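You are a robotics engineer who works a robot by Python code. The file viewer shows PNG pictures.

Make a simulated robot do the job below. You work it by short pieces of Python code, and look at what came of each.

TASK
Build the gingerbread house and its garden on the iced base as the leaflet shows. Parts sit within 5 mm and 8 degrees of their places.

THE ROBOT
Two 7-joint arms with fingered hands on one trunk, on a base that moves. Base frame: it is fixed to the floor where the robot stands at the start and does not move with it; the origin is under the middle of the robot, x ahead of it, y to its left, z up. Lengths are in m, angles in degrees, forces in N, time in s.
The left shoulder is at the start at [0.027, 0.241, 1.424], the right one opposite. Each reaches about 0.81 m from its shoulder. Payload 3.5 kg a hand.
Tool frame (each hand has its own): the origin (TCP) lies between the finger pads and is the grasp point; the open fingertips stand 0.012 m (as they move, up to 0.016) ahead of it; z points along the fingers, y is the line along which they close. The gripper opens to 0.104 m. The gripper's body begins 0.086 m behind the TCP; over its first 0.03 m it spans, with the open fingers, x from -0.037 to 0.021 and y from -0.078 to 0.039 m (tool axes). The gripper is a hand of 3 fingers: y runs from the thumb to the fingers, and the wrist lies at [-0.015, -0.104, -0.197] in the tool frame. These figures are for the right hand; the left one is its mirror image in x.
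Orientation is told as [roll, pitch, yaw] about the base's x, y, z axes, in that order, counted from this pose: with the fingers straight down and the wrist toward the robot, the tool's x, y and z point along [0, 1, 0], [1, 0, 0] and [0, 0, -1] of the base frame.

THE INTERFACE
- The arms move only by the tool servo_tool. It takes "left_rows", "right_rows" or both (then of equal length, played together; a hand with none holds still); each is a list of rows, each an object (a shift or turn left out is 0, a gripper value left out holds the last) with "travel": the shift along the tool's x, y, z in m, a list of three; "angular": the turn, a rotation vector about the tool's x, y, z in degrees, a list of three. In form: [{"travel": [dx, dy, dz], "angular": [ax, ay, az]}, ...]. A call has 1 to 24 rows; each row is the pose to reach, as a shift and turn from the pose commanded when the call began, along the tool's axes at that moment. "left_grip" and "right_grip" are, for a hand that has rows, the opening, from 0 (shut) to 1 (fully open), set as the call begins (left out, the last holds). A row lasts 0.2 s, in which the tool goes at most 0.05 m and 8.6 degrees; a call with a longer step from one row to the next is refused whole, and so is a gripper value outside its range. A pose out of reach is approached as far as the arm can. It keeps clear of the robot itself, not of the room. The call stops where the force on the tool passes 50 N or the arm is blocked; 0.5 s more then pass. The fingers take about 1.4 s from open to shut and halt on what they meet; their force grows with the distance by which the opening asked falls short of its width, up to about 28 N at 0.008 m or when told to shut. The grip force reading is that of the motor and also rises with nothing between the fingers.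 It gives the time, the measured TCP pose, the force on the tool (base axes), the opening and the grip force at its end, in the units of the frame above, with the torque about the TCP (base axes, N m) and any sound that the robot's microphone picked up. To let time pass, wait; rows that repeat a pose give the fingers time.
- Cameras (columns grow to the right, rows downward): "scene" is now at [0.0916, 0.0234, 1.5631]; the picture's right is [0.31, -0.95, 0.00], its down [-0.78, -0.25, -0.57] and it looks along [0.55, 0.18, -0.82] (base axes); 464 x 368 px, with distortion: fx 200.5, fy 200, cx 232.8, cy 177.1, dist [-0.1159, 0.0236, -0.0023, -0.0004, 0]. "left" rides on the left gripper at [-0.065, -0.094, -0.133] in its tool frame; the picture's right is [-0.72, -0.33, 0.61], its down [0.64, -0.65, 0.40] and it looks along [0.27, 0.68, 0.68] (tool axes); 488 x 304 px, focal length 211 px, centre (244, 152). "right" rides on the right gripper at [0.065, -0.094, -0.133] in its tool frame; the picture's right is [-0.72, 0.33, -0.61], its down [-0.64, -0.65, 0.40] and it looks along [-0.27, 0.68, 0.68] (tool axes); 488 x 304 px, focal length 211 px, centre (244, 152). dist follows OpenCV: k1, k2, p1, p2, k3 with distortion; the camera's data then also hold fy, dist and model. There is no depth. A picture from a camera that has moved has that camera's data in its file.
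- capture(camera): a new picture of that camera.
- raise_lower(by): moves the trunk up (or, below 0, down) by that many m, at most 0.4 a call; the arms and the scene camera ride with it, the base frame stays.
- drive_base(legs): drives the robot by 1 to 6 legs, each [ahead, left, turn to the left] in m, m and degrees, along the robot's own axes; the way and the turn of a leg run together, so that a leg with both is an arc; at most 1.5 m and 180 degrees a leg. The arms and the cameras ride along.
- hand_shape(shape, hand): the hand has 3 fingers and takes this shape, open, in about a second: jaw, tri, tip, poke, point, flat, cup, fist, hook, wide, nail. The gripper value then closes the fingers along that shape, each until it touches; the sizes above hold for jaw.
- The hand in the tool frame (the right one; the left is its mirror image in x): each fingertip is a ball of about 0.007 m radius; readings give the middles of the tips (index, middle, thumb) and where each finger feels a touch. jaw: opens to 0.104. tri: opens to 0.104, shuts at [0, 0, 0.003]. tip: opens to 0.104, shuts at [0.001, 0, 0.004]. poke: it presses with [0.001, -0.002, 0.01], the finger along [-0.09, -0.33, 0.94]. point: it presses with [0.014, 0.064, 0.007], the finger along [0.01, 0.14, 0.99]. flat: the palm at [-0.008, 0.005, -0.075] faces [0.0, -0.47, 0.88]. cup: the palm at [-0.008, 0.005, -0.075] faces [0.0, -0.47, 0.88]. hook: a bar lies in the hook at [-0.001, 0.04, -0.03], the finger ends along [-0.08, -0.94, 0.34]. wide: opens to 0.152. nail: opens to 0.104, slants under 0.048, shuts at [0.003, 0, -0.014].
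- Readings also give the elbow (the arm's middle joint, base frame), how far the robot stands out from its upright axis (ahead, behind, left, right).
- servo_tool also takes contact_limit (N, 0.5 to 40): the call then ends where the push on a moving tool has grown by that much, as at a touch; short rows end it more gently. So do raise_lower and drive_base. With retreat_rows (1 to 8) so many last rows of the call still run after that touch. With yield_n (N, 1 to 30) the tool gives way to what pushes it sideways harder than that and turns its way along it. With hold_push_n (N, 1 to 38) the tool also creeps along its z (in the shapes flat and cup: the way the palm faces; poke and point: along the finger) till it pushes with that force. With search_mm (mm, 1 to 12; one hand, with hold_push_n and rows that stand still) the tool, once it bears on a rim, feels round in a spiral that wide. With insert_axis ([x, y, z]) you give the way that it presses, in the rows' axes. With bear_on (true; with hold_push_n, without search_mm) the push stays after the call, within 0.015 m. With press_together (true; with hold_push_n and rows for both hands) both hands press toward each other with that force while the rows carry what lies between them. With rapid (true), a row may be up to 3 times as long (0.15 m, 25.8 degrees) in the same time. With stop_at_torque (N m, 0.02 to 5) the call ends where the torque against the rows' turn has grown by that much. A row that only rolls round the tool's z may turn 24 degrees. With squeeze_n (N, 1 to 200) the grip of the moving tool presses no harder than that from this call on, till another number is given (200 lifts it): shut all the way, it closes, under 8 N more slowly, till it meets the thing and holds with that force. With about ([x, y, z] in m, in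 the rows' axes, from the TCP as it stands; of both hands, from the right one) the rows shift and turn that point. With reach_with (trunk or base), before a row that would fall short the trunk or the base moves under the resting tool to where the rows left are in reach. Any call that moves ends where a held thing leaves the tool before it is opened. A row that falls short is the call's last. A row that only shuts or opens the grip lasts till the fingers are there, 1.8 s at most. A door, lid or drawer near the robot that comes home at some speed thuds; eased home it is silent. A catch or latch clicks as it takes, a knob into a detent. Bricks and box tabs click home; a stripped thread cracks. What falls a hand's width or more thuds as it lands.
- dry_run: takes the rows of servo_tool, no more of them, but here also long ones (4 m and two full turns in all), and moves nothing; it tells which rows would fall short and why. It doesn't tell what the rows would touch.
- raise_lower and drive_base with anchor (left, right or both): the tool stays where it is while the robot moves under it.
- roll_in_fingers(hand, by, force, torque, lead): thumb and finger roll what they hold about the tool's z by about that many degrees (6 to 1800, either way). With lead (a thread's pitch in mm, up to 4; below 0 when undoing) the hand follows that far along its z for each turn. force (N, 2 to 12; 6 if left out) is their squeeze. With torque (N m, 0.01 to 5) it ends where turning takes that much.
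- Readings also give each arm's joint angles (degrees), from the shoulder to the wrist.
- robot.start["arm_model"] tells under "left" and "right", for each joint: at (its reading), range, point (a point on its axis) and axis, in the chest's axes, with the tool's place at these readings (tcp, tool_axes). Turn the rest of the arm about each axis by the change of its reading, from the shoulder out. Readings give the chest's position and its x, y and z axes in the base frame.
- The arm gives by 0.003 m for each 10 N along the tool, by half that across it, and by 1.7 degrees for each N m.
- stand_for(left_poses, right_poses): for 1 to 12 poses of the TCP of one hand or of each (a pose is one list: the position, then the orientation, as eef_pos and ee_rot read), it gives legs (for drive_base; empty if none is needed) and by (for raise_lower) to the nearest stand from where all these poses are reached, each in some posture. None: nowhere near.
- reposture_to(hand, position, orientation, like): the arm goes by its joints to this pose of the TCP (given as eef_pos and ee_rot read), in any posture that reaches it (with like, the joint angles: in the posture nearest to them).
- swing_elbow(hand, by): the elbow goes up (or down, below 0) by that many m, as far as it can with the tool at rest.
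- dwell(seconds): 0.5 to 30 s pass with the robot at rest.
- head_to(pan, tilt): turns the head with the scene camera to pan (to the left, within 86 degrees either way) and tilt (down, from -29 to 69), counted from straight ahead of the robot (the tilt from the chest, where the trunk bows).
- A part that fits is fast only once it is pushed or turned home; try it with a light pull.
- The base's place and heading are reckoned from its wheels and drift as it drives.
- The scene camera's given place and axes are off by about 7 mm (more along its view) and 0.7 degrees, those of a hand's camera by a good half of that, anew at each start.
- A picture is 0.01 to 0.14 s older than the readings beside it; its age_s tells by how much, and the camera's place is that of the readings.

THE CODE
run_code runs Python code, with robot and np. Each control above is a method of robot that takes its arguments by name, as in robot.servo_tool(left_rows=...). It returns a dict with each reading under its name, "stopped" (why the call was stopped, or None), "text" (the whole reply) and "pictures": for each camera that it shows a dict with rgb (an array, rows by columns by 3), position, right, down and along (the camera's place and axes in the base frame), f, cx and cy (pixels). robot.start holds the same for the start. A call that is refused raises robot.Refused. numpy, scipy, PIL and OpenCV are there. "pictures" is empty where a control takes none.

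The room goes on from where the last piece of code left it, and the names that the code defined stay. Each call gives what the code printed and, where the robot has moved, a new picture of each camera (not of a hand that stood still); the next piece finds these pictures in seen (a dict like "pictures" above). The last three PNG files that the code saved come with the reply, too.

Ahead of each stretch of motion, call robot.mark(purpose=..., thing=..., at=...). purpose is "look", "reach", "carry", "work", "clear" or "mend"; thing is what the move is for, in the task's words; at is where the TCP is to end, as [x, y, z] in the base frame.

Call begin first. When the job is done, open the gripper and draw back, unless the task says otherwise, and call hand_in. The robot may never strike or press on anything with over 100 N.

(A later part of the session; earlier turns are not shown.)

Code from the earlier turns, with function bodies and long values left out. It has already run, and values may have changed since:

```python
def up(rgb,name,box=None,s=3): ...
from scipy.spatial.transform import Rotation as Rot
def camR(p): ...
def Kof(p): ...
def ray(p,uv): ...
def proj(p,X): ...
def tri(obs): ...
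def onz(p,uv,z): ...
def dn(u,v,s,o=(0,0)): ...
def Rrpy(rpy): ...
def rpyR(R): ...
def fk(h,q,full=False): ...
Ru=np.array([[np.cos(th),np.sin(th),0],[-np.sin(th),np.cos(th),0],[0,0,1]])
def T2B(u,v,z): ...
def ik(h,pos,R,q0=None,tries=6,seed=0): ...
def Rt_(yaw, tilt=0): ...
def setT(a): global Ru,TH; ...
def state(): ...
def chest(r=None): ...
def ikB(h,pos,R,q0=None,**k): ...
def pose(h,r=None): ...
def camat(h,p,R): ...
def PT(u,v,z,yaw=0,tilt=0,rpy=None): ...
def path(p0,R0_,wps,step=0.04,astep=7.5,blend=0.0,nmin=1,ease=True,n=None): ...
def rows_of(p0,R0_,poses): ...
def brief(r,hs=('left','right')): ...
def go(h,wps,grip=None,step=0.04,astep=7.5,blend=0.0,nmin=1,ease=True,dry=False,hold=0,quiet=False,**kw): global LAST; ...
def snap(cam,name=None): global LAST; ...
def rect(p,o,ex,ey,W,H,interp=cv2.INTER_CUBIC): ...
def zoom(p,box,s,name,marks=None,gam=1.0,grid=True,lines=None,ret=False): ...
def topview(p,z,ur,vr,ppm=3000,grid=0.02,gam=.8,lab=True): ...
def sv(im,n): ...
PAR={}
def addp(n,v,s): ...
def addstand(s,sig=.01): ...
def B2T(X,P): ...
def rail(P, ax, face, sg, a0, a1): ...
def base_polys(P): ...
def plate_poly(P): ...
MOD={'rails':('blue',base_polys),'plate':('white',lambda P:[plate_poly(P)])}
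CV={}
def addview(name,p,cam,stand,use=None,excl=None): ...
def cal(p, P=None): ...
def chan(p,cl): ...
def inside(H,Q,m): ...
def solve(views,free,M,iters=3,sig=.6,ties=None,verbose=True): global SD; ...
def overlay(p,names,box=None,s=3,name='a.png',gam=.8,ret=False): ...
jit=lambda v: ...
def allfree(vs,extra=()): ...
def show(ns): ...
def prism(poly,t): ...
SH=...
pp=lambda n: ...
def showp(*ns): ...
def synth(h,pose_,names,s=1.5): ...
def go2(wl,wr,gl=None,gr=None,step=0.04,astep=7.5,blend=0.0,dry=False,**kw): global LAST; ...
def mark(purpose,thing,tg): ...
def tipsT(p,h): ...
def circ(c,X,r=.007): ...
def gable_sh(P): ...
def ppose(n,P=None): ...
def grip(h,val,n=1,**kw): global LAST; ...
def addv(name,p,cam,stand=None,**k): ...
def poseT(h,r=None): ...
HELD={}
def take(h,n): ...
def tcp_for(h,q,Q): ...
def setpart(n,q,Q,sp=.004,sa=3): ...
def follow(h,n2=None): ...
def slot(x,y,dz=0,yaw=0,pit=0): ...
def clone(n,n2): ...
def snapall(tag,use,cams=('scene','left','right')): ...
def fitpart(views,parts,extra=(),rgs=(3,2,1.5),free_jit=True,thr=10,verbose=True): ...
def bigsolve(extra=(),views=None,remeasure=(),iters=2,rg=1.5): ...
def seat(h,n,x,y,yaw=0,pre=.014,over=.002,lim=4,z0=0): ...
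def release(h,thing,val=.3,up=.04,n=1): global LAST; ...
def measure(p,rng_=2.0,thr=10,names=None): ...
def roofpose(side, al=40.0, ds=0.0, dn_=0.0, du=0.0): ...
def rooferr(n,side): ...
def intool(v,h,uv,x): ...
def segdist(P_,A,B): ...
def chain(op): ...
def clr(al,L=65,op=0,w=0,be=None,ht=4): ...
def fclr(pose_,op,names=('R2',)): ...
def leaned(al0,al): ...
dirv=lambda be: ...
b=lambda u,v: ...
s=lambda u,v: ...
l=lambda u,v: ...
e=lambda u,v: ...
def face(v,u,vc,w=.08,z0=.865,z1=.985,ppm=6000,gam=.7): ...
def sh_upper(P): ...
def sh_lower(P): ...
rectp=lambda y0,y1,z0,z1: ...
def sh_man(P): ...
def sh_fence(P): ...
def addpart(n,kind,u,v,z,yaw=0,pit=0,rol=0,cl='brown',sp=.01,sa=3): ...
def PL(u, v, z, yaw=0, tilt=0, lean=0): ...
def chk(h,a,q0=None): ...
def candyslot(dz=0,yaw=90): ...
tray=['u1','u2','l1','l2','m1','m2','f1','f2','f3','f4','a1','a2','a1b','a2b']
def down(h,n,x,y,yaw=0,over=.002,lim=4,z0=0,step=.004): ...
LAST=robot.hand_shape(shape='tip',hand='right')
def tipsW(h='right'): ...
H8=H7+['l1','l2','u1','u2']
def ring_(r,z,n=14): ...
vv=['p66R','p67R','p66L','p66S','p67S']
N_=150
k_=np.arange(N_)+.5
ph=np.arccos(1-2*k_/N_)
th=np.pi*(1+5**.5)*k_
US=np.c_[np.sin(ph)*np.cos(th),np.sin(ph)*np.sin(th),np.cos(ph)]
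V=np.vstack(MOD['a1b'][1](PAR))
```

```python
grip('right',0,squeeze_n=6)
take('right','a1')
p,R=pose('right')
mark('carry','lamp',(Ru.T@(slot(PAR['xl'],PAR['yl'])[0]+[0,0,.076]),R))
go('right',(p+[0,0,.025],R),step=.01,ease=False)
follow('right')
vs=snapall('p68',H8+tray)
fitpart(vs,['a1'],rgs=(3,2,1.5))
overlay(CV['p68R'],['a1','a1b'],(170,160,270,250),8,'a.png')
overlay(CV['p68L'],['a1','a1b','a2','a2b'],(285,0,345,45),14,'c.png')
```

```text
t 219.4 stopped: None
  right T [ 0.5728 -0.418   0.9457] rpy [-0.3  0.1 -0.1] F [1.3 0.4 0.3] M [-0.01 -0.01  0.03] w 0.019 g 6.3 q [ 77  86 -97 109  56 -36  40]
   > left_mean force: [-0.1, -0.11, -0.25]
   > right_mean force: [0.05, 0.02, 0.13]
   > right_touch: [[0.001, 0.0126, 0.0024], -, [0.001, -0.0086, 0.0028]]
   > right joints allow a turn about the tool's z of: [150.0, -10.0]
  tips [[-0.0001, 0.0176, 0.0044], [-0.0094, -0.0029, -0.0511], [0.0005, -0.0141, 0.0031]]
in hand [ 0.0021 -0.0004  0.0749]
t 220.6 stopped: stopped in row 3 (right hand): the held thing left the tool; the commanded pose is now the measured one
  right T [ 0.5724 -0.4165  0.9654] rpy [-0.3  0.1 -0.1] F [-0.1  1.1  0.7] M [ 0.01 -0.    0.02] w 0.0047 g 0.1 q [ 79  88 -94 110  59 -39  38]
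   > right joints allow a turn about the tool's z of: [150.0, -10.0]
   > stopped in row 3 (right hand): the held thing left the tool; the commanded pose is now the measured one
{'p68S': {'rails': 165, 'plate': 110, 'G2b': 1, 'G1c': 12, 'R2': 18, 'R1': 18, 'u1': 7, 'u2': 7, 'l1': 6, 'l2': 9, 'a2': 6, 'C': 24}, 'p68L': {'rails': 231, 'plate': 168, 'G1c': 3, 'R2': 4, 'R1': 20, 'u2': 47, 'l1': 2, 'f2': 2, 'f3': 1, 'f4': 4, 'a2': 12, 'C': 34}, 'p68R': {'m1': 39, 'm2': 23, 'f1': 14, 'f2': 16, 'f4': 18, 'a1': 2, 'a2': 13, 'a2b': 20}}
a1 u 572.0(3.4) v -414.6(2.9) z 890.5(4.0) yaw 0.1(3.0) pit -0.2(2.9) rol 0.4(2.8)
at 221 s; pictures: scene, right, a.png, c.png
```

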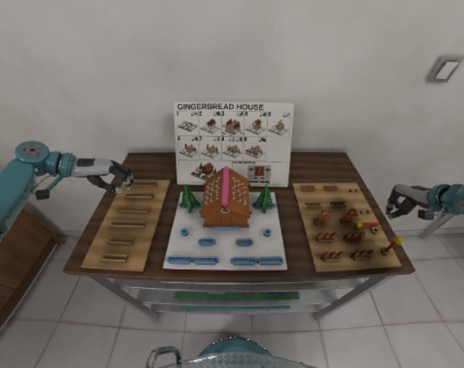

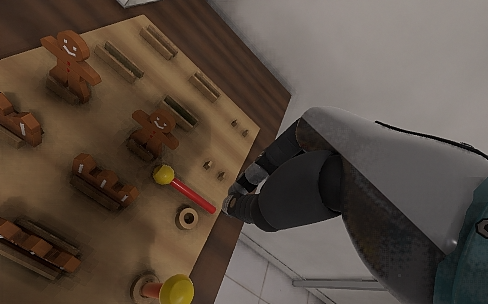

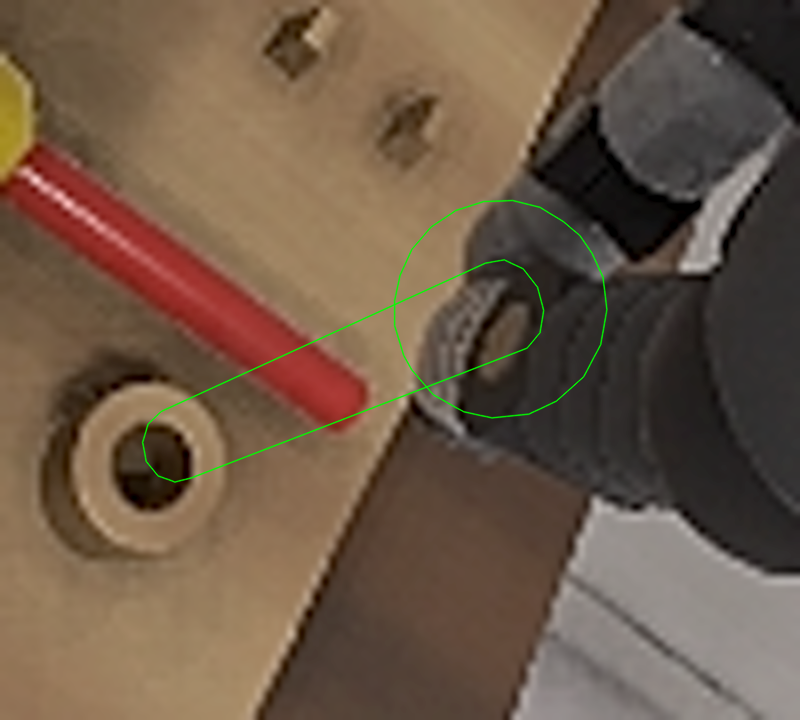

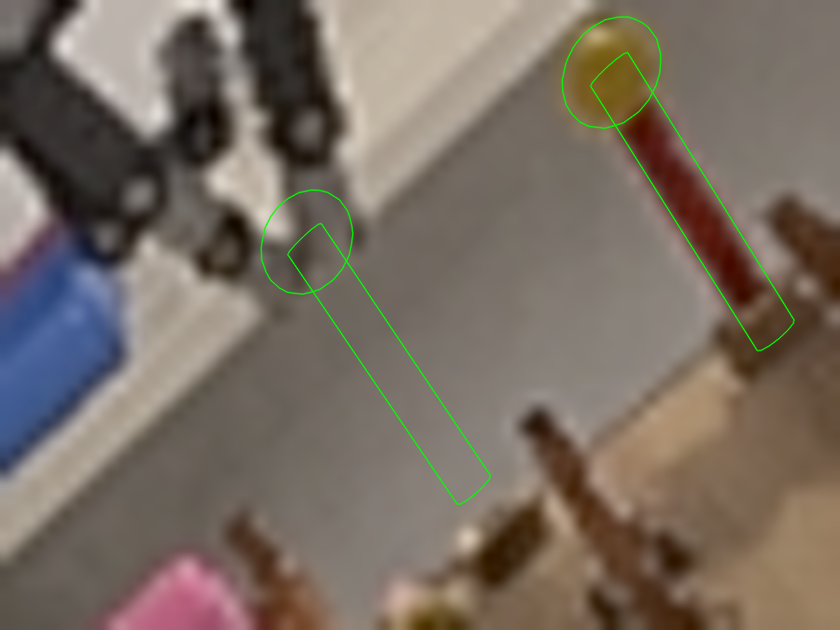

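```python
print(LAST['text'])
HELD.pop('right',None)
c=cal(CV['p68R'])
bl=onz(c,(163.5,175),.8688+.0107);ft=onz(c,(212,210),.8688+.0045);print(bl,ft,np.linalg.norm(bl-ft))
d=(bl-ft)/np.linalg.norm(bl-ft)
x_=np.cross([0,0,1.],d);x_/=np.linalg.norm(x_);Q=np.c_[x_,np.cross(d,x_),d]
print(Rot.from_matrix(Q).as_euler('ZYX',degrees=True))
setpart('a1',bl-d*PAR['bl_z'],Q)
fitpart(['p68R','p68S','p68L'],['a1','m2','f2','a2'],rgs=(3,2,1.5))
overlay(CV['p68R'],['a1','a1b','m2','f2','a2','a2b'],(60,90,280,304),4,'a.png')
overlay(CV['p68S'],['a1','a1b','m2','f2','a2','a2b'],(300,180,420,280),8,'b.png')
overlay(CV['p68L'],['a1','a1b','a2','a2b'],(290,10,360,70),12,'c.png')
```

```text
t: 220.6
left_eef_pos: [0.5194, 0.5242, 1.0002]
left_ee_rot: [0.1, -21.9, -55.5]
left_force: [-0.1, 0.2, 0.4]
left_ft_torque: [-0.01, 0.0, 0.01]
left_width: 0.0171
left_grasp_force: 0.1
left_shape: jaw
left_fingertips: [[-0.0057, 0.0152, 0.0041], [0.0113, 0.0149, 0.0037], [0.0002, -0.016, 0.0033]]
left_joint angles: [44.7, 47.3, -23.0, 66.5, 107.7, -81.3, -75.6]
left_elbow: [0.182, 0.5579, 1.1226]
right_eef_pos: [0.6671, -0.2368, 0.9654]
right_ee_rot: [-0.3, 0.1, 16.4]
right_force: [-0.4, 1.0, 0.7]
right_ft_torque: [0.01, 0.0, 0.02]
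right_width: 0.0047
right_grasp_force: 0.1
right_shape: tip
right_fingertips: [[0.0013, 0.0116, 0.0036], [-0.0098, -0.0024, -0.0475], [0.0001, -0.0087, 0.0036]]
right_joint angles: [78.6, 87.7, -94.5, 110.1, 58.9, -39.1, 38.0]
right_elbow: [0.3551, -0.4308, 1.2556]
right joints allow a turn about the tool's z of: [150.0, -10.0]
trunk travel left (down, up): [-0.366, 0.388]
robot x, y, heading: [0.1189, 0.0625, 16.4]
stands out: [0.552, 0.24, 0.545, 0.601]
chest position: [0.1424, 0.0715, 1.2717]
chest axes: [[0.9545, 0.2871, -0.0806], [-0.288, 0.9576, 0.0], [0.0772, 0.0232, 0.9967]]
head pan, tilt: [0.0, 45.0]
stopped in row 3 (right hand): the held thing left the tool; the commanded pose is now the measured one
[ 0.5946 -0.3673  0.8795] [ 0.5993 -0.4389  0.8733] 0.07199839288633222
[-176.2411    0.       85.06  ]
{'p68R': {'m1': 40, 'm2': 25, 'f1': 13, 'f2': 22, 'f4': 15, 'a1': 39, 'a1b': 16, 'a2': 13, 'a2b': 19}, 'p68S': {'rails': 165, 'plate': 110, 'G2b': 1, 'G1c': 12, 'R2': 18, 'R1': 18, 'u1': 7, 'u2': 7, 'l1': 6, 'l2': 9, 'a1': 9, 'a2': 6, 'C': 24}, 'p68L': {'rails': 231, 'plate': 168, 'G1c': 3, 'R2': 4, 'R1': 20, 'u2': 47, 'l1': 2, 'f2': 2, 'f3': 1, 'f4': 4, 'a2': 12, 'C': 34}}
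a1 u 600.4(1.5) v -438.8(0.7) z 871.4(2.8) yaw -177.3(1.3) pit 0.1(3.0) rol 86.5(2.4)
m2 u 611.6(1.0) v -330.7(0.5) z 0.0(0.2) yaw -0.1(1.0) pit 0.1(1.1) rol 0.0(0.1)
f2 u 552.6(0.9) v -331.0(0.4) z -0.0(0.2) yaw -0.0(0.9) pit -0.0(1.4) rol -0.0(0.1)
a2 u 502.2(0.5) v -415.3(1.5) z -0.0(0.2) yaw 0.0(1.5) pit -0.2(0.5) rol 0.1(1.2)
at 221 s; pictures: a.png, b.png, c.png
```

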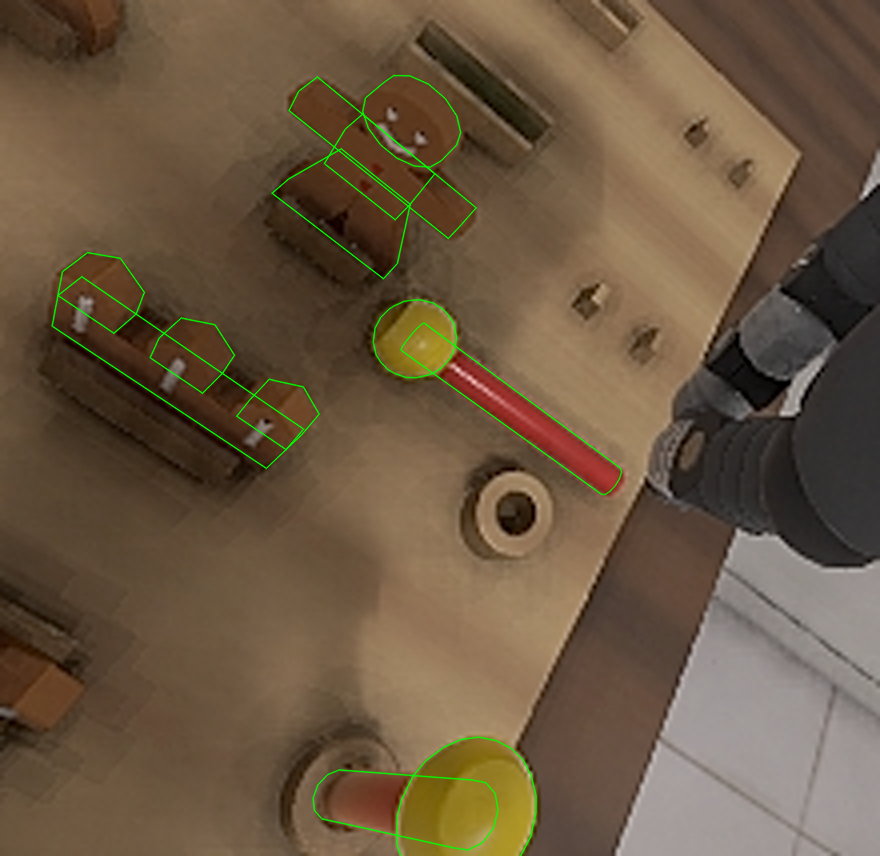

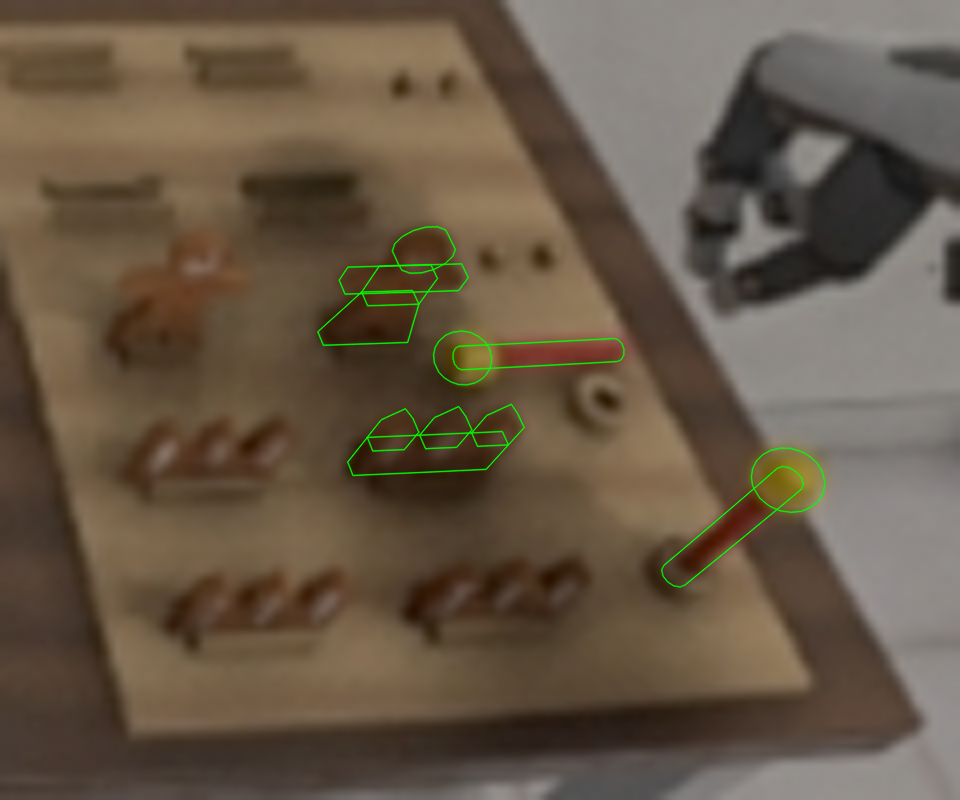

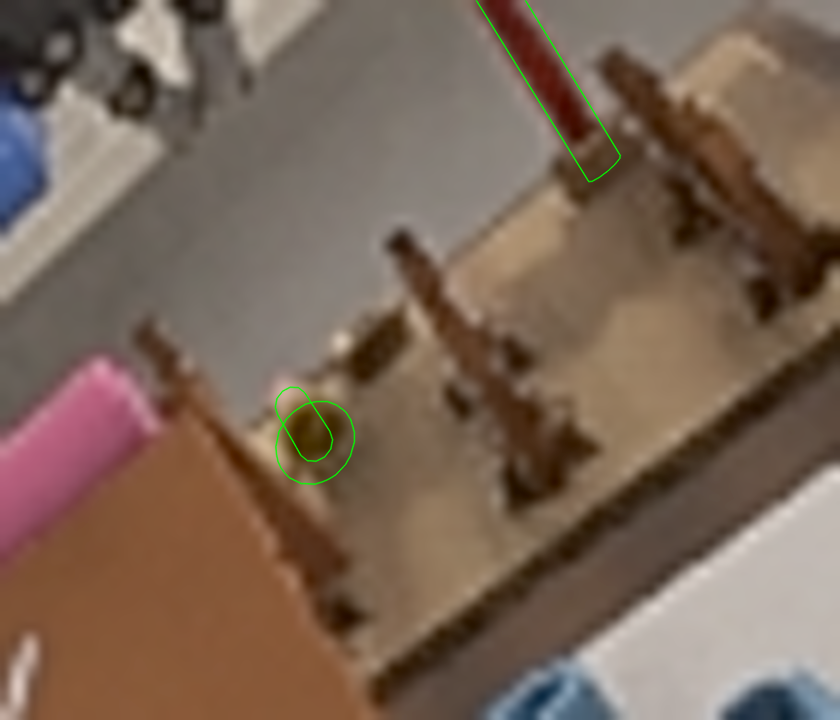

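```python
vs=snapall('p69',H8+tray,cams=('right',))
fitpart(['p69R','p68S','p68L'],['a1'],rgs=(2,1.5))
qn=LAST['right_joint angles']
def fkT(q):
    return fk('right',q)
for yw in (0,-20,-30,-45,-60,-75,-90):
    for ln in (90,):
        chk('right',(.5757,-.068,.93,yw,0,ln),[30,40,-60,100,90,0,0])
for yw in (-45,-60,-75,-90):
    chk('right',(.5757,.183,.93,yw,0,90),[30,0,-60,100,90,0,0])
```

```text
{'p69R': {'m1': 38, 'm2': 13, 'f1': 11, 'f2': 19, 'f4': 7, 'a1': 39, 'a1b': 16, 'a2': 13, 'a2b': 20}, 'p68S': {'rails': 165, 'plate': 110, 'G2b': 1, 'G1c': 12, 'R2': 18, 'R1': 18, 'u1': 7, 'u2': 7, 'l1': 6, 'l2': 9, 'a1': 9, 'a2': 6, 'C': 24}, 'p68L': {'rails': 231, 'plate': 168, 'G1c': 3, 'R2': 4, 'R1': 20, 'u2': 47, 'l1': 2, 'f2': 2, 'f3': 1, 'f4': 4, 'a2': 12, 'C': 34}}
a1 u 600.3(1.5) v -438.8(0.6) z 871.4(2.8) yaw -177.3(1.3) pit 0.1(3.0) rol 86.4(2.4)
right (0.5757, -0.068, 0.93, 0, 0, 90) err 0.0000 [  5  22 -15  86 122 -41 -15] wrist [ 0.472 -0.265  0.915]
right (0.5757, -0.068, 0.93, -20, 0, 90) err 0.0002 [ 13  42 -55  98  70  25  55] wrist [ 0.411 -0.218  0.915]
right (0.5757, -0.068, 0.93, -30, 0, 90) err 0.0000 [  7  37 -51 101  86  30  33] wrist [ 0.387 -0.187  0.915]
right (0.5757, -0.068, 0.93, -45, 0, 90) err 0.0000 [  2  28 -50 103  95  44  16] wrist [ 0.363 -0.134  0.915]
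right (0.5757, -0.068, 0.93, -60, 0, 90) err 0.0000 [  0  17 -48 100  93  57   8] wrist [ 0.353 -0.076  0.915]
right (0.5757, -0.068, 0.93, -75, 0, 90) err 0.0001 [  0   5 -47  92  88  69   5] wrist [ 0.358 -0.019  0.915]
right (0.5757, -0.068, 0.93, -90, 0, 90) err 0.0000 [  2  -7 -44  81  83  81   6] wrist [0.379 0.036 0.915]
right (0.5757, 0.183, 0.93, -45, 0, 90) err 0.0000 [  9 -15 -54  66  76  49  12] wrist [0.363 0.117 0.915]
right (0.5757, 0.183, 0.93, -60, 0, 90) err 0.0003 [ 24 -22 -77  48 102  81  16] wrist [0.353 0.175 0.915]
right (0.5757, 0.183, 0.93, -75, 0, 90) err 0.0407 [  29  -22  -87   47  -62  -96 -167] wrist [0.358 0.232 0.915]
right (0.5757, 0.183, 0.93, -90, 0, 90) err 0.0826 [  30  -22  -88   48  -58 -106 -171] wrist [0.379 0.287 0.915]
at 221 s; pictures: none, as the robot has not moved
```

```python
q,Q=ppose('a1');pc=q+Q[:,2]*.054;print(pc,Q[:,2])
mark('mend','lamp',PL(pc[0],pc[1],.872,3,0,0))
go('right',[PL(.58,-.41,.99,0,0,0),PL(pc[0],pc[1],.99,3,0,0)],step=.02,blend=.5)
LAST=robot.hand_shape(shape='nail',hand='right');print(LAST['right_fingertips'],LAST['right_width'])
go('right',PL(pc[0],pc[1],.975,3,0,0),grip=.2,step=.003,ease=False,quiet=True)
go('right',PL(pc[0],pc[1],.91,3,0,0),step=.02)
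print(LAST['right_fingertips'],LAST['right_width'])
vs=snapall('p70',H8+tray)
zoom(CV['p70R'],(150,130,310,290),5,'a.png')
zoom(CV['p70L'],(280,10,350,70),12,'c.png')
```

```text
[ 0.5977 -0.385   0.8747] [-0.0475  0.9969  0.062 ]
t 222.2 stopped: None
  right T [ 0.5984 -0.3843  0.9894] rpy [0.1 0.1 3. ] F [ 0.1 -0.4  0.4] M [ 0.05  0.02 -0.02] w 0.0 g 5.8 q [ 81  83 -91 110  62 -45  36]
   > right joints allow a turn about the tool's z of: [150.0, -180.0]
[[0.0003, 0.0559, 0.003], [-0.0087, -0.0044, -0.049], [-0.0003, -0.056, 0.0033]] 0.0916
t 226.7 stopped: None
  right T [ 0.5973 -0.385   0.909 ] rpy [ 0.1 -0.2  3. ] F [-1.5 -0.1  0.1] M [ 0.02  0.03 -0.01] w 0.021 g 0.1 q [ 71  78 -94 103  50 -33  45]
   > right joints allow a turn about the tool's z of: [160.0, -10.0]
[[0.0034, 0.0179, -0.0147], [-0.0091, -0.0034, -0.0471], [0.0037, -0.0183, -0.0158]] 0.021
at 227 s; pictures: scene, right, a.png, c.png
```

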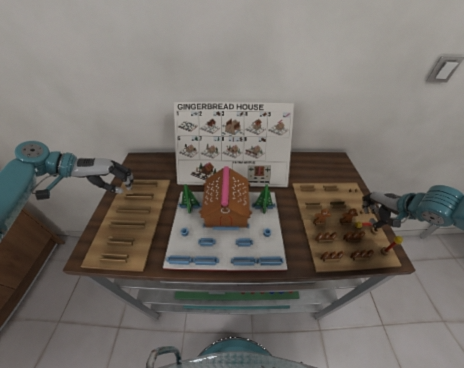

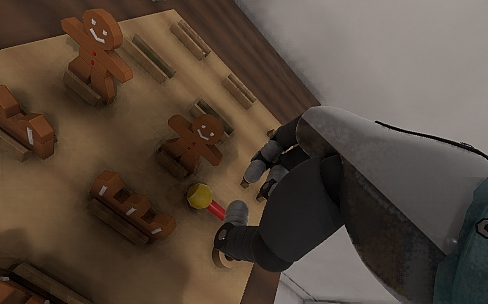

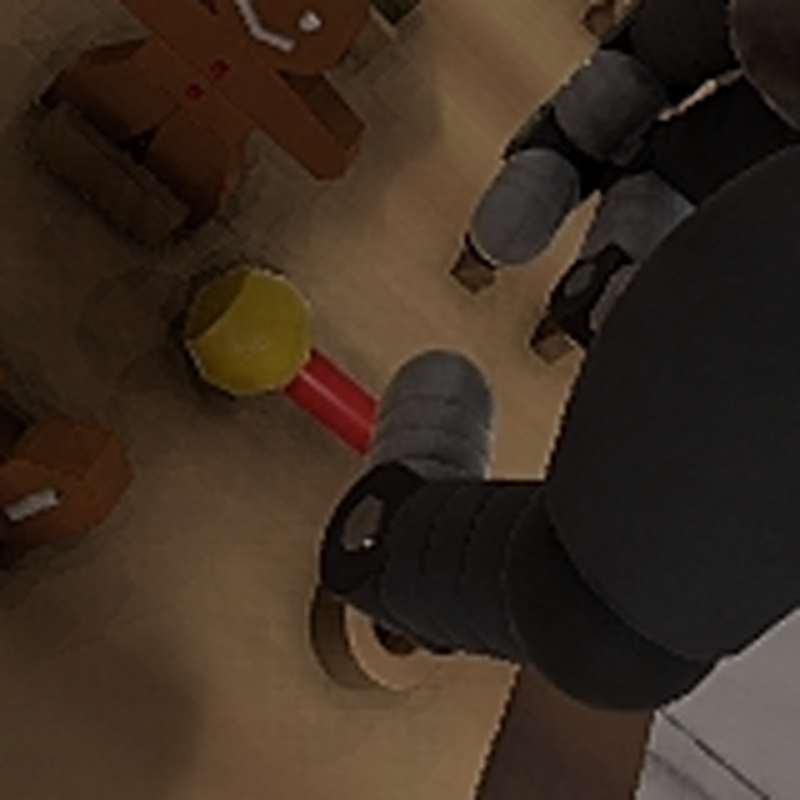

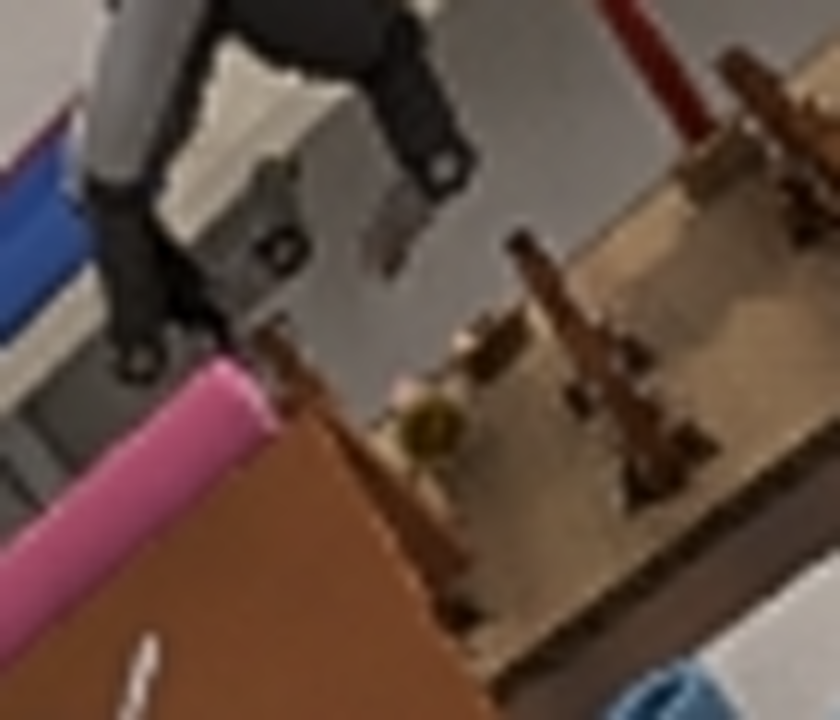

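```python
c=cal(CV['p70R']);p,R=poseT('right')
def onx(uv,x):
    o=R.T@(c['position']-p);d=R.T@ray(c,uv);return o+d*(x-o[0])/d[0]
print('nail end',onx((242.5,186.5),.0034))
print('idx centre px',proj(c,tipsW()[0]),'thumb',proj(c,tipsW()[2]),'mid',proj(c,tipsW()[1]))
for nm,uv in dict(c1=(240,184.4),c2=(245,188.6),tipc=(252.5,175),dip=(262,160)).items(): print(nm,onx(uv,.0034))
fitpart(['p70R','p69R','p68S','p68L'],['a1'],rgs=(2,1.5))
q,Q=ppose('a1');print(q+Q[:,2]*.054,q+Q[:,2]*PAR['bl_z'],q)
overlay(CV['p70R'],['a1','a1b'],(180,140,290,250),8,'a.png',gam=.55)
```

```text
nail end [ 0.0034  0.0053 -0.0119]
idx centre px [249.7261 173.6917] thumb [234.2227 210.6231] mid [284.4036 192.3599]
c1 [ 0.0034  0.0098 -0.0061]
c2 [ 0.0034  0.0012 -0.0173]
tipc [ 0.0034  0.014  -0.0201]
dip [ 0.0034  0.0284 -0.0253]
{'p70R': {'m1': 46, 'm2': 19, 'f1': 1, 'f2': 10, 'f4': 10, 'a1': 9, 'a1b': 13}, 'p69R': {'m1': 38, 'm2': 14, 'f1': 11, 'f2': 20, 'f4': 17, 'a1': 39, 'a1b': 17, 'a2': 13, 'a2b': 20}, 'p68S': {'rails': 165, 'plate': 110, 'G2b': 1, 'G1c': 12, 'R2': 18, 'R1': 18, 'u1': 7, 'u2': 7, 'l1': 6, 'l2': 9, 'a1': 9, 'a2': 6, 'C': 24}, 'p68L': {'rails': 231, 'plate': 168, 'G1c': 3, 'R2': 4, 'R1': 20, 'u2': 47, 'l1': 2, 'f2': 2, 'f3': 1, 'f4': 4, 'a2': 12, 'C': 34}}
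a1 u 600.2(1.3) v -439.1(0.6) z 871.8(2.4) yaw -177.3(1.1) pit 0.3(3.0) rol 86.2(2.0)
[ 0.5976 -0.3852  0.8754] [ 0.5967 -0.3664  0.8766] [ 0.6002 -0.4391  0.8718]
at 227 s; pictures: a.png
```

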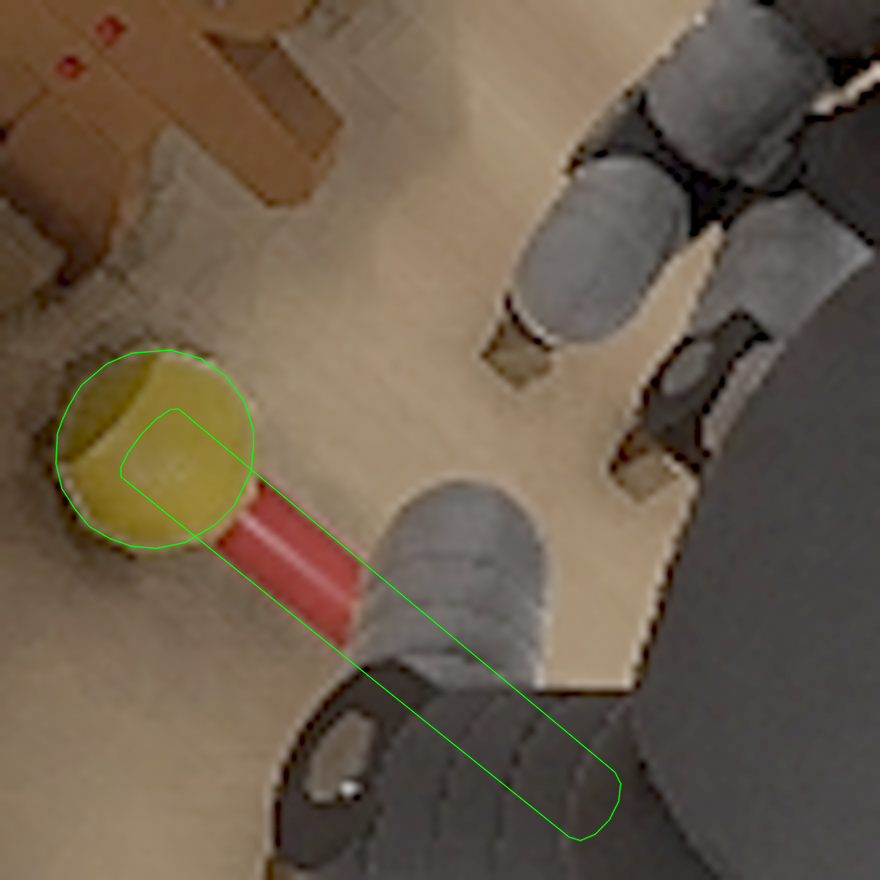

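```python
mark('mend','lamp',PL(.5978,-.3888,.861,3,0,0))
go('right',PL(.5980,-.3888,.872,3,0,0),step=.015,quiet=True)
print(tipsW().round(4))
go('right',PL(.5980,-.3888,.855,3,0,0),step=.003,ease=False,contact_limit=2.5)
print(tipsW().round(4))
vs=snapall('p71',H8+tray,cams=('right',))
overlay(CV['p71R'],['a1','a1b'],(180,140,290,250),8,'a.png',gam=.55)
```

```text
[[ 0.6152 -0.3834  0.887 ]
 [ 0.5945 -0.3968  0.9194]
 [ 0.579  -0.385   0.888 ]]
t 229.6 stopped: stopped in row 6 (right hand): the force on the tool changed by as much as was asked; the commanded pose now lies on the row's line, as far along as the tool got
  right T [ 0.5979 -0.3896  0.8613] rpy [0.  0.1 2.9] F [-0.3  0.3  1.3] M [-0.   -0.01  0.  ] w 0.0215 g 0.2 q [ 64  73 -94  96  44 -27  49]
   > right_touch: [[0.0062, 0.0134, -0.0066], -, -]
   > right joints allow a turn about the tool's z of: [170.0, 0.0]
   > stopped in row 6 (right hand): the force on the tool changed by as much as was asked; the commanded pose now lies on the row's line, as far along as the tool got
[[ 0.6156 -0.3853  0.876 ]
 [ 0.595  -0.3989  0.9084]
 [ 0.5793 -0.3892  0.8761]]
at 230 s; pictures: scene, right, a.png
```

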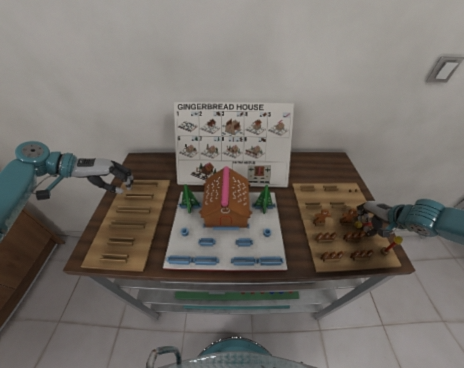

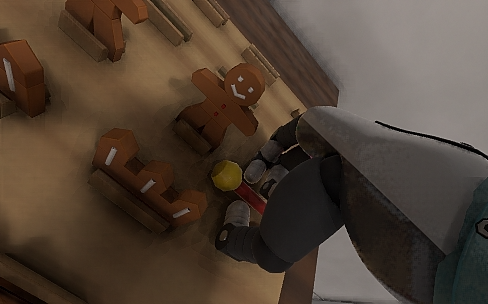

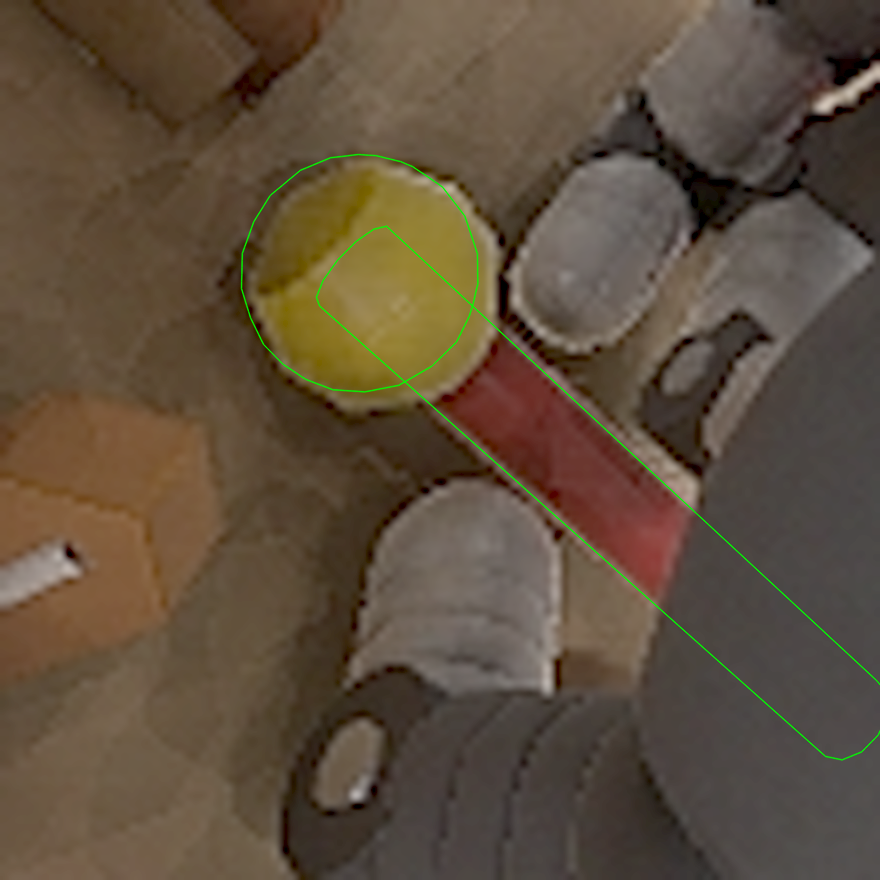

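```python
go('right',PL(.5980,-.3898,.8662,3,0,0),step=.003,ease=False)
print(tipsW().round(4))
grip('right',0,squeeze_n=5)
print(tipsW().round(4))
vs=snapall('p72',H8+tray,cams=('right',))
fitpart(['p72R'],['a1'],rgs=(3,2,1.5))
overlay(CV['p72R'],['a1','a1b'],(180,140,290,250),8,'a.png',gam=.55)
```

```text
t 230.3 stopped: None
  right T [ 0.5974 -0.3898  0.8664] rpy [0.  0.1 2.9] F [-0.6  0.4 -0.3] M [ 0.02 -0.02  0.02] w 0.0202 g 0.2 q [ 65  74 -94  96  44 -28  49]
   > right joints allow a turn about the tool's z of: [170.0, 0.0]
[[ 0.6146 -0.3867  0.8791]
 [ 0.5945 -0.3991  0.9135]
 [ 0.5789 -0.3894  0.8812]]
t 231.9 stopped: None
  right T [ 0.5973 -0.3898  0.8662] rpy [0.  0.1 2.9] F [ 0.9 -0.4  0.9] M [0.   0.   0.02] w 0.0057 g 5.2 q [ 65  74 -94  96  44 -28  49]
   > left_mean force: [0.07, 0.01, 0.07]
   > right_mean force: [0.01, 0.13, 0.02]
   > right_touch: [[0.0033, 0.0033, -0.0135], -, [0.003, -0.006, -0.0139]]
   > right joints allow a turn about the tool's z of: [170.0, 0.0]
  tips [[0.0036, 0.0084, -0.0141], [-0.0093, -0.0038, -0.0519], [0.0019, -0.012, -0.015]]
[[ 0.6055 -0.3858  0.8803]
 [ 0.5941 -0.3993  0.9181]
 [ 0.5852 -0.3885  0.8812]]
{'p72R': {'m1': 15, 'm2': 18, 'f1': 16, 'f2': 18, 'a1b': 11}}
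a1 u 600.1(2.9) v -439.7(0.9) z 872.5(3.1) yaw -176.7(2.3) pit -0.1(3.0) rol 85.5(2.4)
at 232 s; pictures: scene, right, a.png
```

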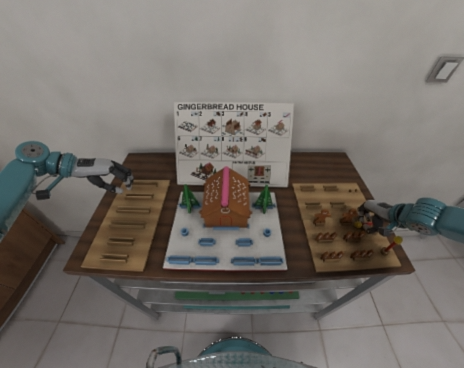

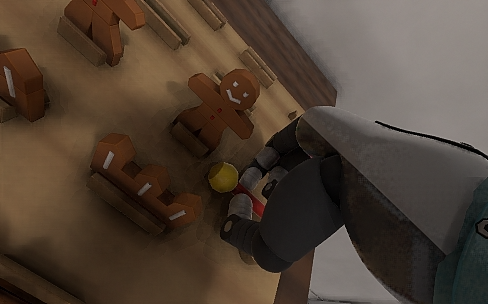

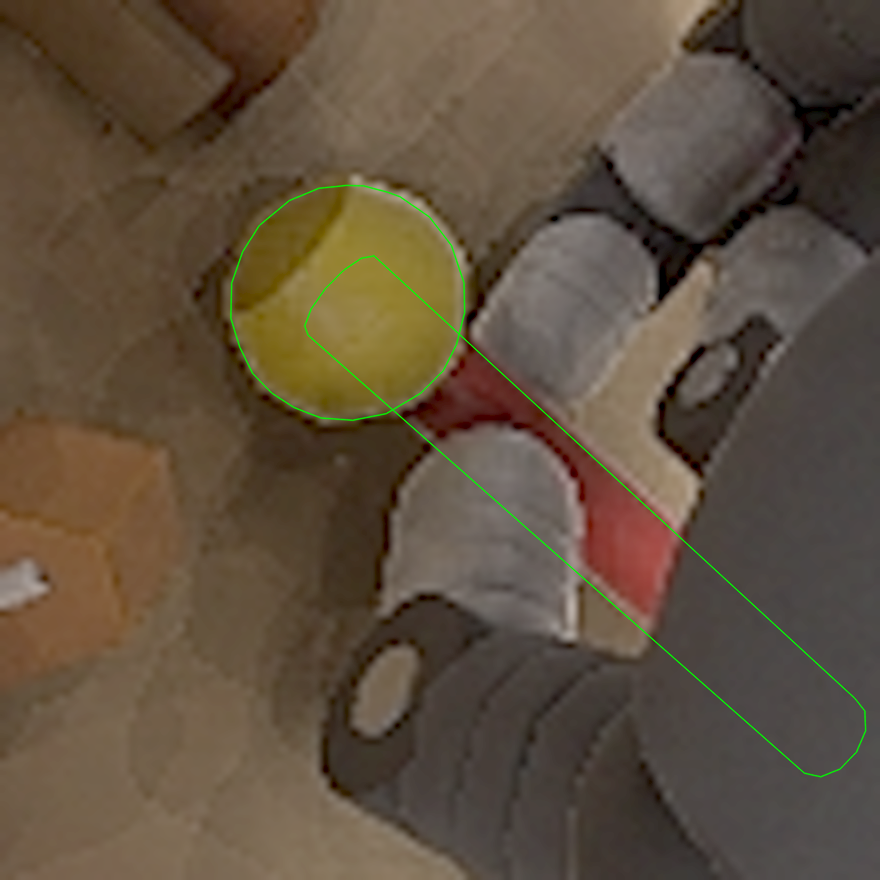

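```python
take('right','a1')
p,R=pose('right')
go('right',(p+[0,0,.016],R),step=.008,ease=False)
print(LAST['right_fingertips'])
follow('right')
vs=snapall('p73',H8+tray)
fitpart(vs,['a1'],rgs=(3,2,1.5))
overlay(CV['p73R'],['a1','a1b'],(180,140,290,250),8,'a.png',gam=.55)
overlay(CV['p73S'],['a1','a1b'],(335,200,405,260),10,'b.png',gam=.6)
```

```text
in hand [-0.05    0.0003 -0.0063]
t 232.7 stopped: None
  right T [ 0.5972 -0.3905  0.8808] rpy [0.  0.1 2.9] F [-0.2 -0.  -0.6] M [-0.04 -0.02 -0.04] w 0.0037 g 4.9 q [ 66  75 -94  99  47 -30  47]
   > right_touch: [[0.0037, 0.0021, -0.0123], -, [0.0026, -0.0061, -0.0129]]
   > right joints allow a turn about the tool's z of: [180.0, 0.0]
[[0.0043, 0.0079, -0.0134], [-0.0091, -0.0024, -0.0563], [0.0034, -0.0119, -0.0155]]
{'p73S': {'rails': 166, 'plate': 109, 'G2b': 1, 'G1c': 12, 'R2': 18, 'R1': 18, 'u1': 7, 'u2': 7, 'l1': 6, 'l2': 8, 'a1': 5, 'a2': 6, 'C': 24}, 'p73L': {'rails': 230, 'plate': 167, 'G1c': 3, 'R2': 2, 'R1': 20, 'u2': 47, 'l1': 2, 'm2': 1, 'f2': 2, 'f3': 1, 'f4': 5, 'a2': 12, 'C': 34}, 'p73R': {'m1': 20, 'm2': 16, 'f1': 7, 'f2': 20, 'a1b': 17}}
a1 u 600.2(2.3) v -439.3(0.8) z 887.2(2.9) yaw -176.2(1.9) pit -0.1(3.0) rol 85.9(2.2)
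at 233 s; pictures: scene, right, a.png, b.png
```

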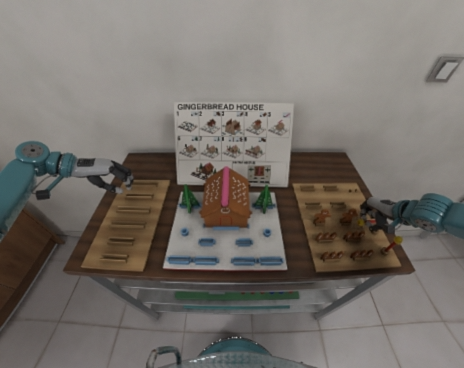

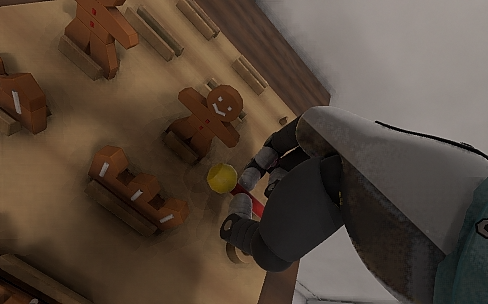

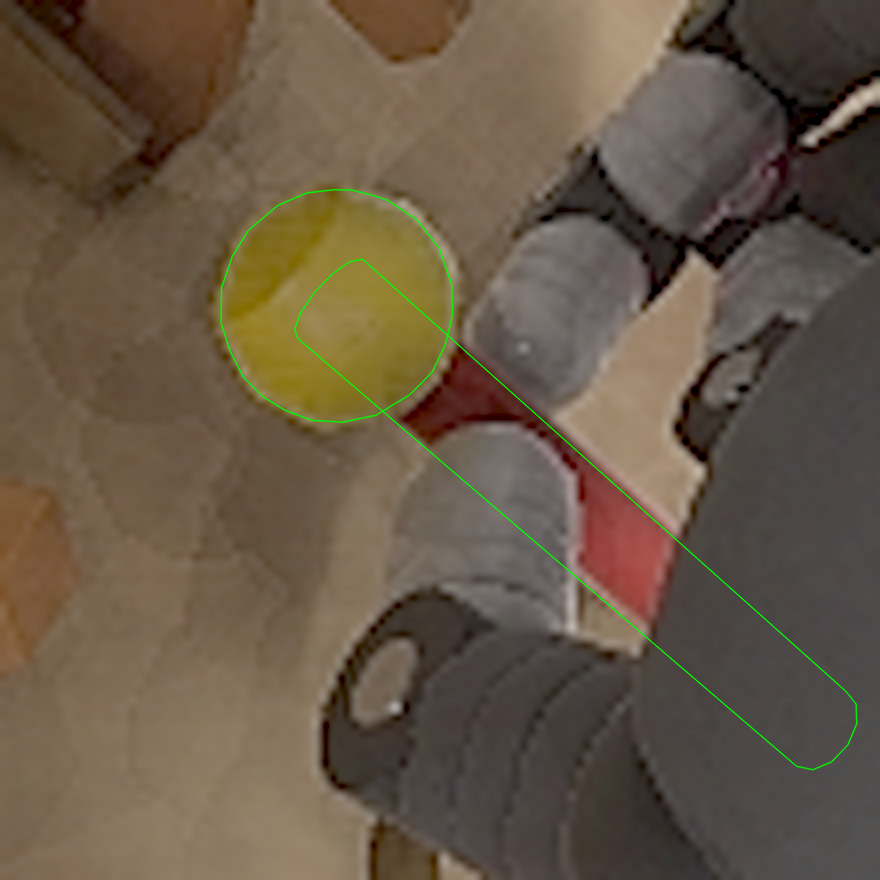

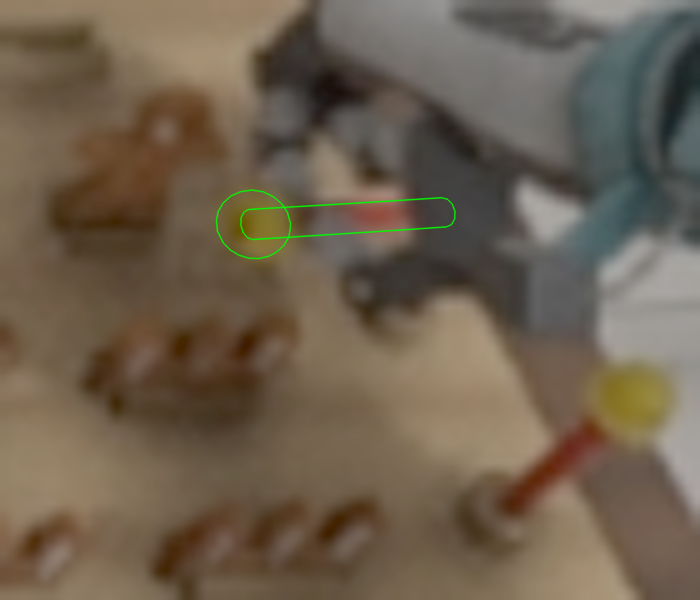

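```python
LAST=robot.dwell(seconds=1.5);brief(LAST,('right',));print(LAST['right_fingertips'])
vs=snapall('p74',H8+tray,cams=('right',))
overlay(CV['p74R'],['a1','a1b'],(180,140,290,250),8,'a.png',gam=.55)
```

```text
t 234.2 stopped: None
  right T [ 0.5971 -0.3903  0.8806] rpy [0.  0.1 2.9] F [-0.3  0.5  0. ] M [-0.02  0.01 -0.02] w 0.0045 g 5.1 q [ 66  75 -94  99  47 -30  47]
   > left_mean force: [0.07, -0.15, 0.1]
   > right_mean force: [0.03, -0.2, -0.15]
   > right_touch: [[0.0033, 0.003, -0.0117], -, [0.0031, -0.0074, -0.0126]]
[[0.0042, 0.0083, -0.0138], [-0.0084, -0.0029, -0.0556], [0.0026, -0.0124, -0.0143]]
at 234 s; pictures: scene, a.png
```

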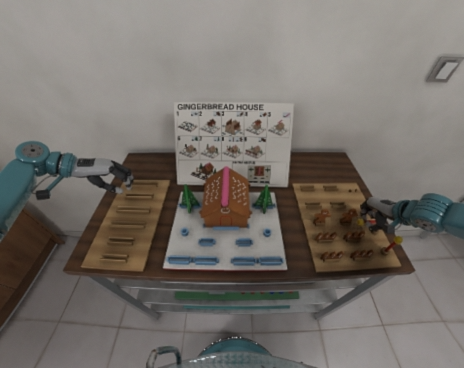

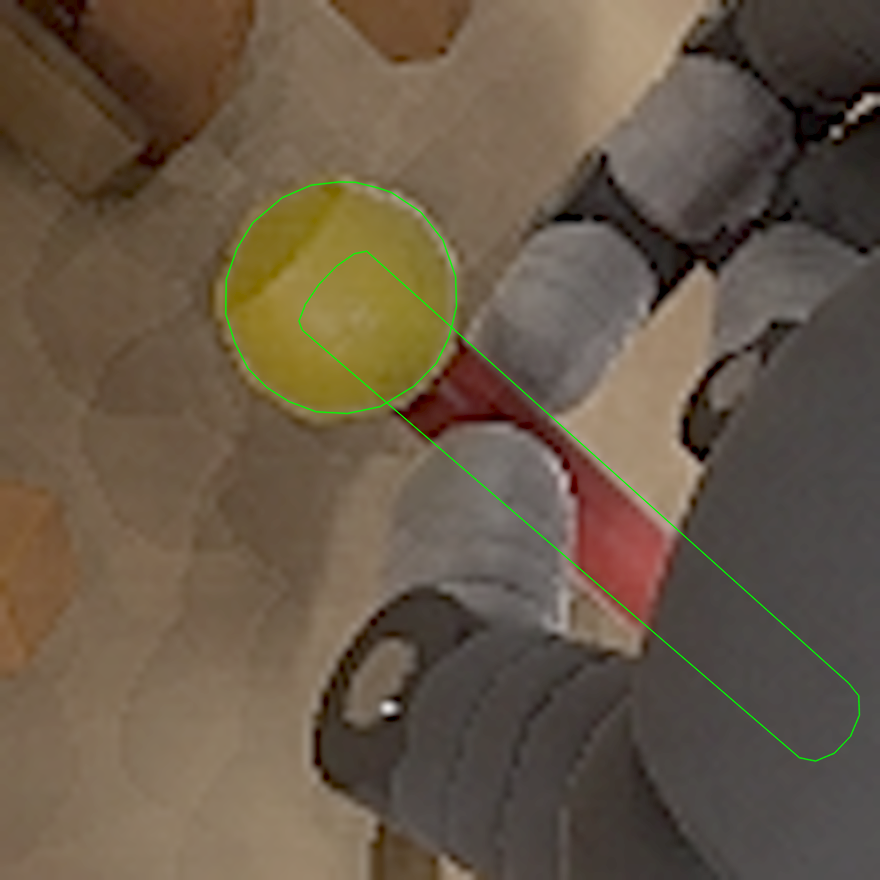

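```python
fitpart(['p74R','p73S'],['a1'],rgs=(2,1.5))
take('right','a1');print(HELD['right'][2][:,2])
def lamp_tcp(x,y,dz,yaw,lean):
    n,t,A=HELD['right'];R=Ru@PL(0,0,0,yaw,0,lean)[1];a=R@A[:,2];w=np.cross(a,[0,0,1.]);s_=np.linalg.norm(w)
    R=Rot.from_rotvec(w/s_*np.arctan2(s_,a[2])).as_matrix()@R
    return Ru.T@(slot(x,y,dz)[0]-R@t),Ru.T@R
hov=lamp_tcp(PAR['xl'],-PAR['yl'],.035,-45,90);print(Ru@hov[0],Ru@hov[1])
p,R=pose('right')
wps=[PL(.595,-.388,.95,3,0,0),PL(.575,-.34,1.0,0,0,12),PL(.56,-.2,1.015,-25,0,55),(hov[0]+Ru.T@[-.005,-.02,.04],hov[1]),hov]
go('right',wps,step=.025,astep=5.5,blend=1.0,dry=True)
q=np.array(LAST['right_joint angles'],float)
for P_,R_ in path(p,R,wps,.025,5.5,1.0)[::2]:
    e_,q=ikB('right',P_,R_,q0=q,tries=1);c_,A_=chest();pts=fk('right',q,True)[2];print((Ru@P_).round(3),round(e_,4),q.round().astype(int),'elbow',(Ru@(c_+A_@pts[3])).round(3))
```

```text
{'p74R': {'m1': 21, 'm2': 13, 'f1': 6, 'f2': 22, 'a1b': 17}, 'p73S': {'rails': 166, 'plate': 109, 'G2b': 1, 'G1c': 12, 'R2': 18, 'R1': 18, 'u1': 7, 'u2': 7, 'l1': 6, 'l2': 8, 'a1': 5, 'a2': 6, 'C': 24}}
a1 u 600.4(2.3) v -439.0(0.8) z 886.8(2.9) yaw -176.6(1.9) pit -0.2(3.0) rol 86.1(2.2)
in hand [-0.0489  0.0008 -0.0062]
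[ 0.9976 -0.0078 -0.0682]
[ 0.5812 -0.0605  0.9561] [[ 0.0537  0.7069  0.7053]
 [ 0.0427 -0.7073  0.7056]
 [ 0.9976 -0.0078 -0.0682]]
25 every row is in reach
right fingertips at the last pose, as now bent (base frame): [[0.575, 0.091, 0.962], [0.545, 0.058, 0.952], [0.557, 0.1, 0.961]]
[ 0.597 -0.39   0.893] 0.0 [ 68  77 -93 101  48 -31  46] elbow [ 0.265 -0.498  1.225]
[ 0.594 -0.386  0.94 ] 0.0 [ 73  81 -92 107  54 -37  41] elbow [ 0.25  -0.504  1.242]
[ 0.584 -0.362  0.977] 0.0 [ 76  84 -89 112  62 -40  41] elbow [ 0.235 -0.509  1.252]
[ 0.574 -0.331  1.   ] 0.0001 [ 76  87 -88 117  66 -38  48] elbow [ 0.223 -0.511  1.258]
[ 0.571 -0.3    1.004] 0.0003 [ 74  88 -89 121  59 -31  63] elbow [ 0.217 -0.512  1.258]
[ 0.568 -0.27   1.007] 0.0 [ 71  88 -91 125  43 -26  86] elbow [ 0.215 -0.512  1.255]
[ 0.564 -0.24   1.011] 0.0 [ 67  87 -91 129  19 -24 117] elbow [ 0.219 -0.511  1.25 ]
[ 0.561 -0.21   1.014] 0.0 [ 61  84 -90 132  -6 -29 147] elbow [ 0.228 -0.509  1.238]
[ 0.563 -0.177  1.011] 0.0 [ 53  78 -90 134 -26 -40 168] elbow [ 0.249 -0.5    1.21 ]
[ 0.568 -0.143  1.006] 0.0001 [ 29  66 -69 132 -37 -49 171] elbow [ 0.249 -0.476  1.142]
[ 0.572 -0.109  1.001] 0.0001 [ 13  51 -57 127 -49 -51 171] elbow [ 0.226 -0.429  1.066]
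[ 0.577 -0.077  0.986] 0.0003 [  0  31 -43 118 -64 -42 171] elbow [ 0.176 -0.351  1.002]
[ 0.581 -0.061  0.956] 0.0002 [ -7  19 -34 111 -73 -30 171] elbow [ 0.145 -0.294  0.981]
at 234 s; pictures: scene
```

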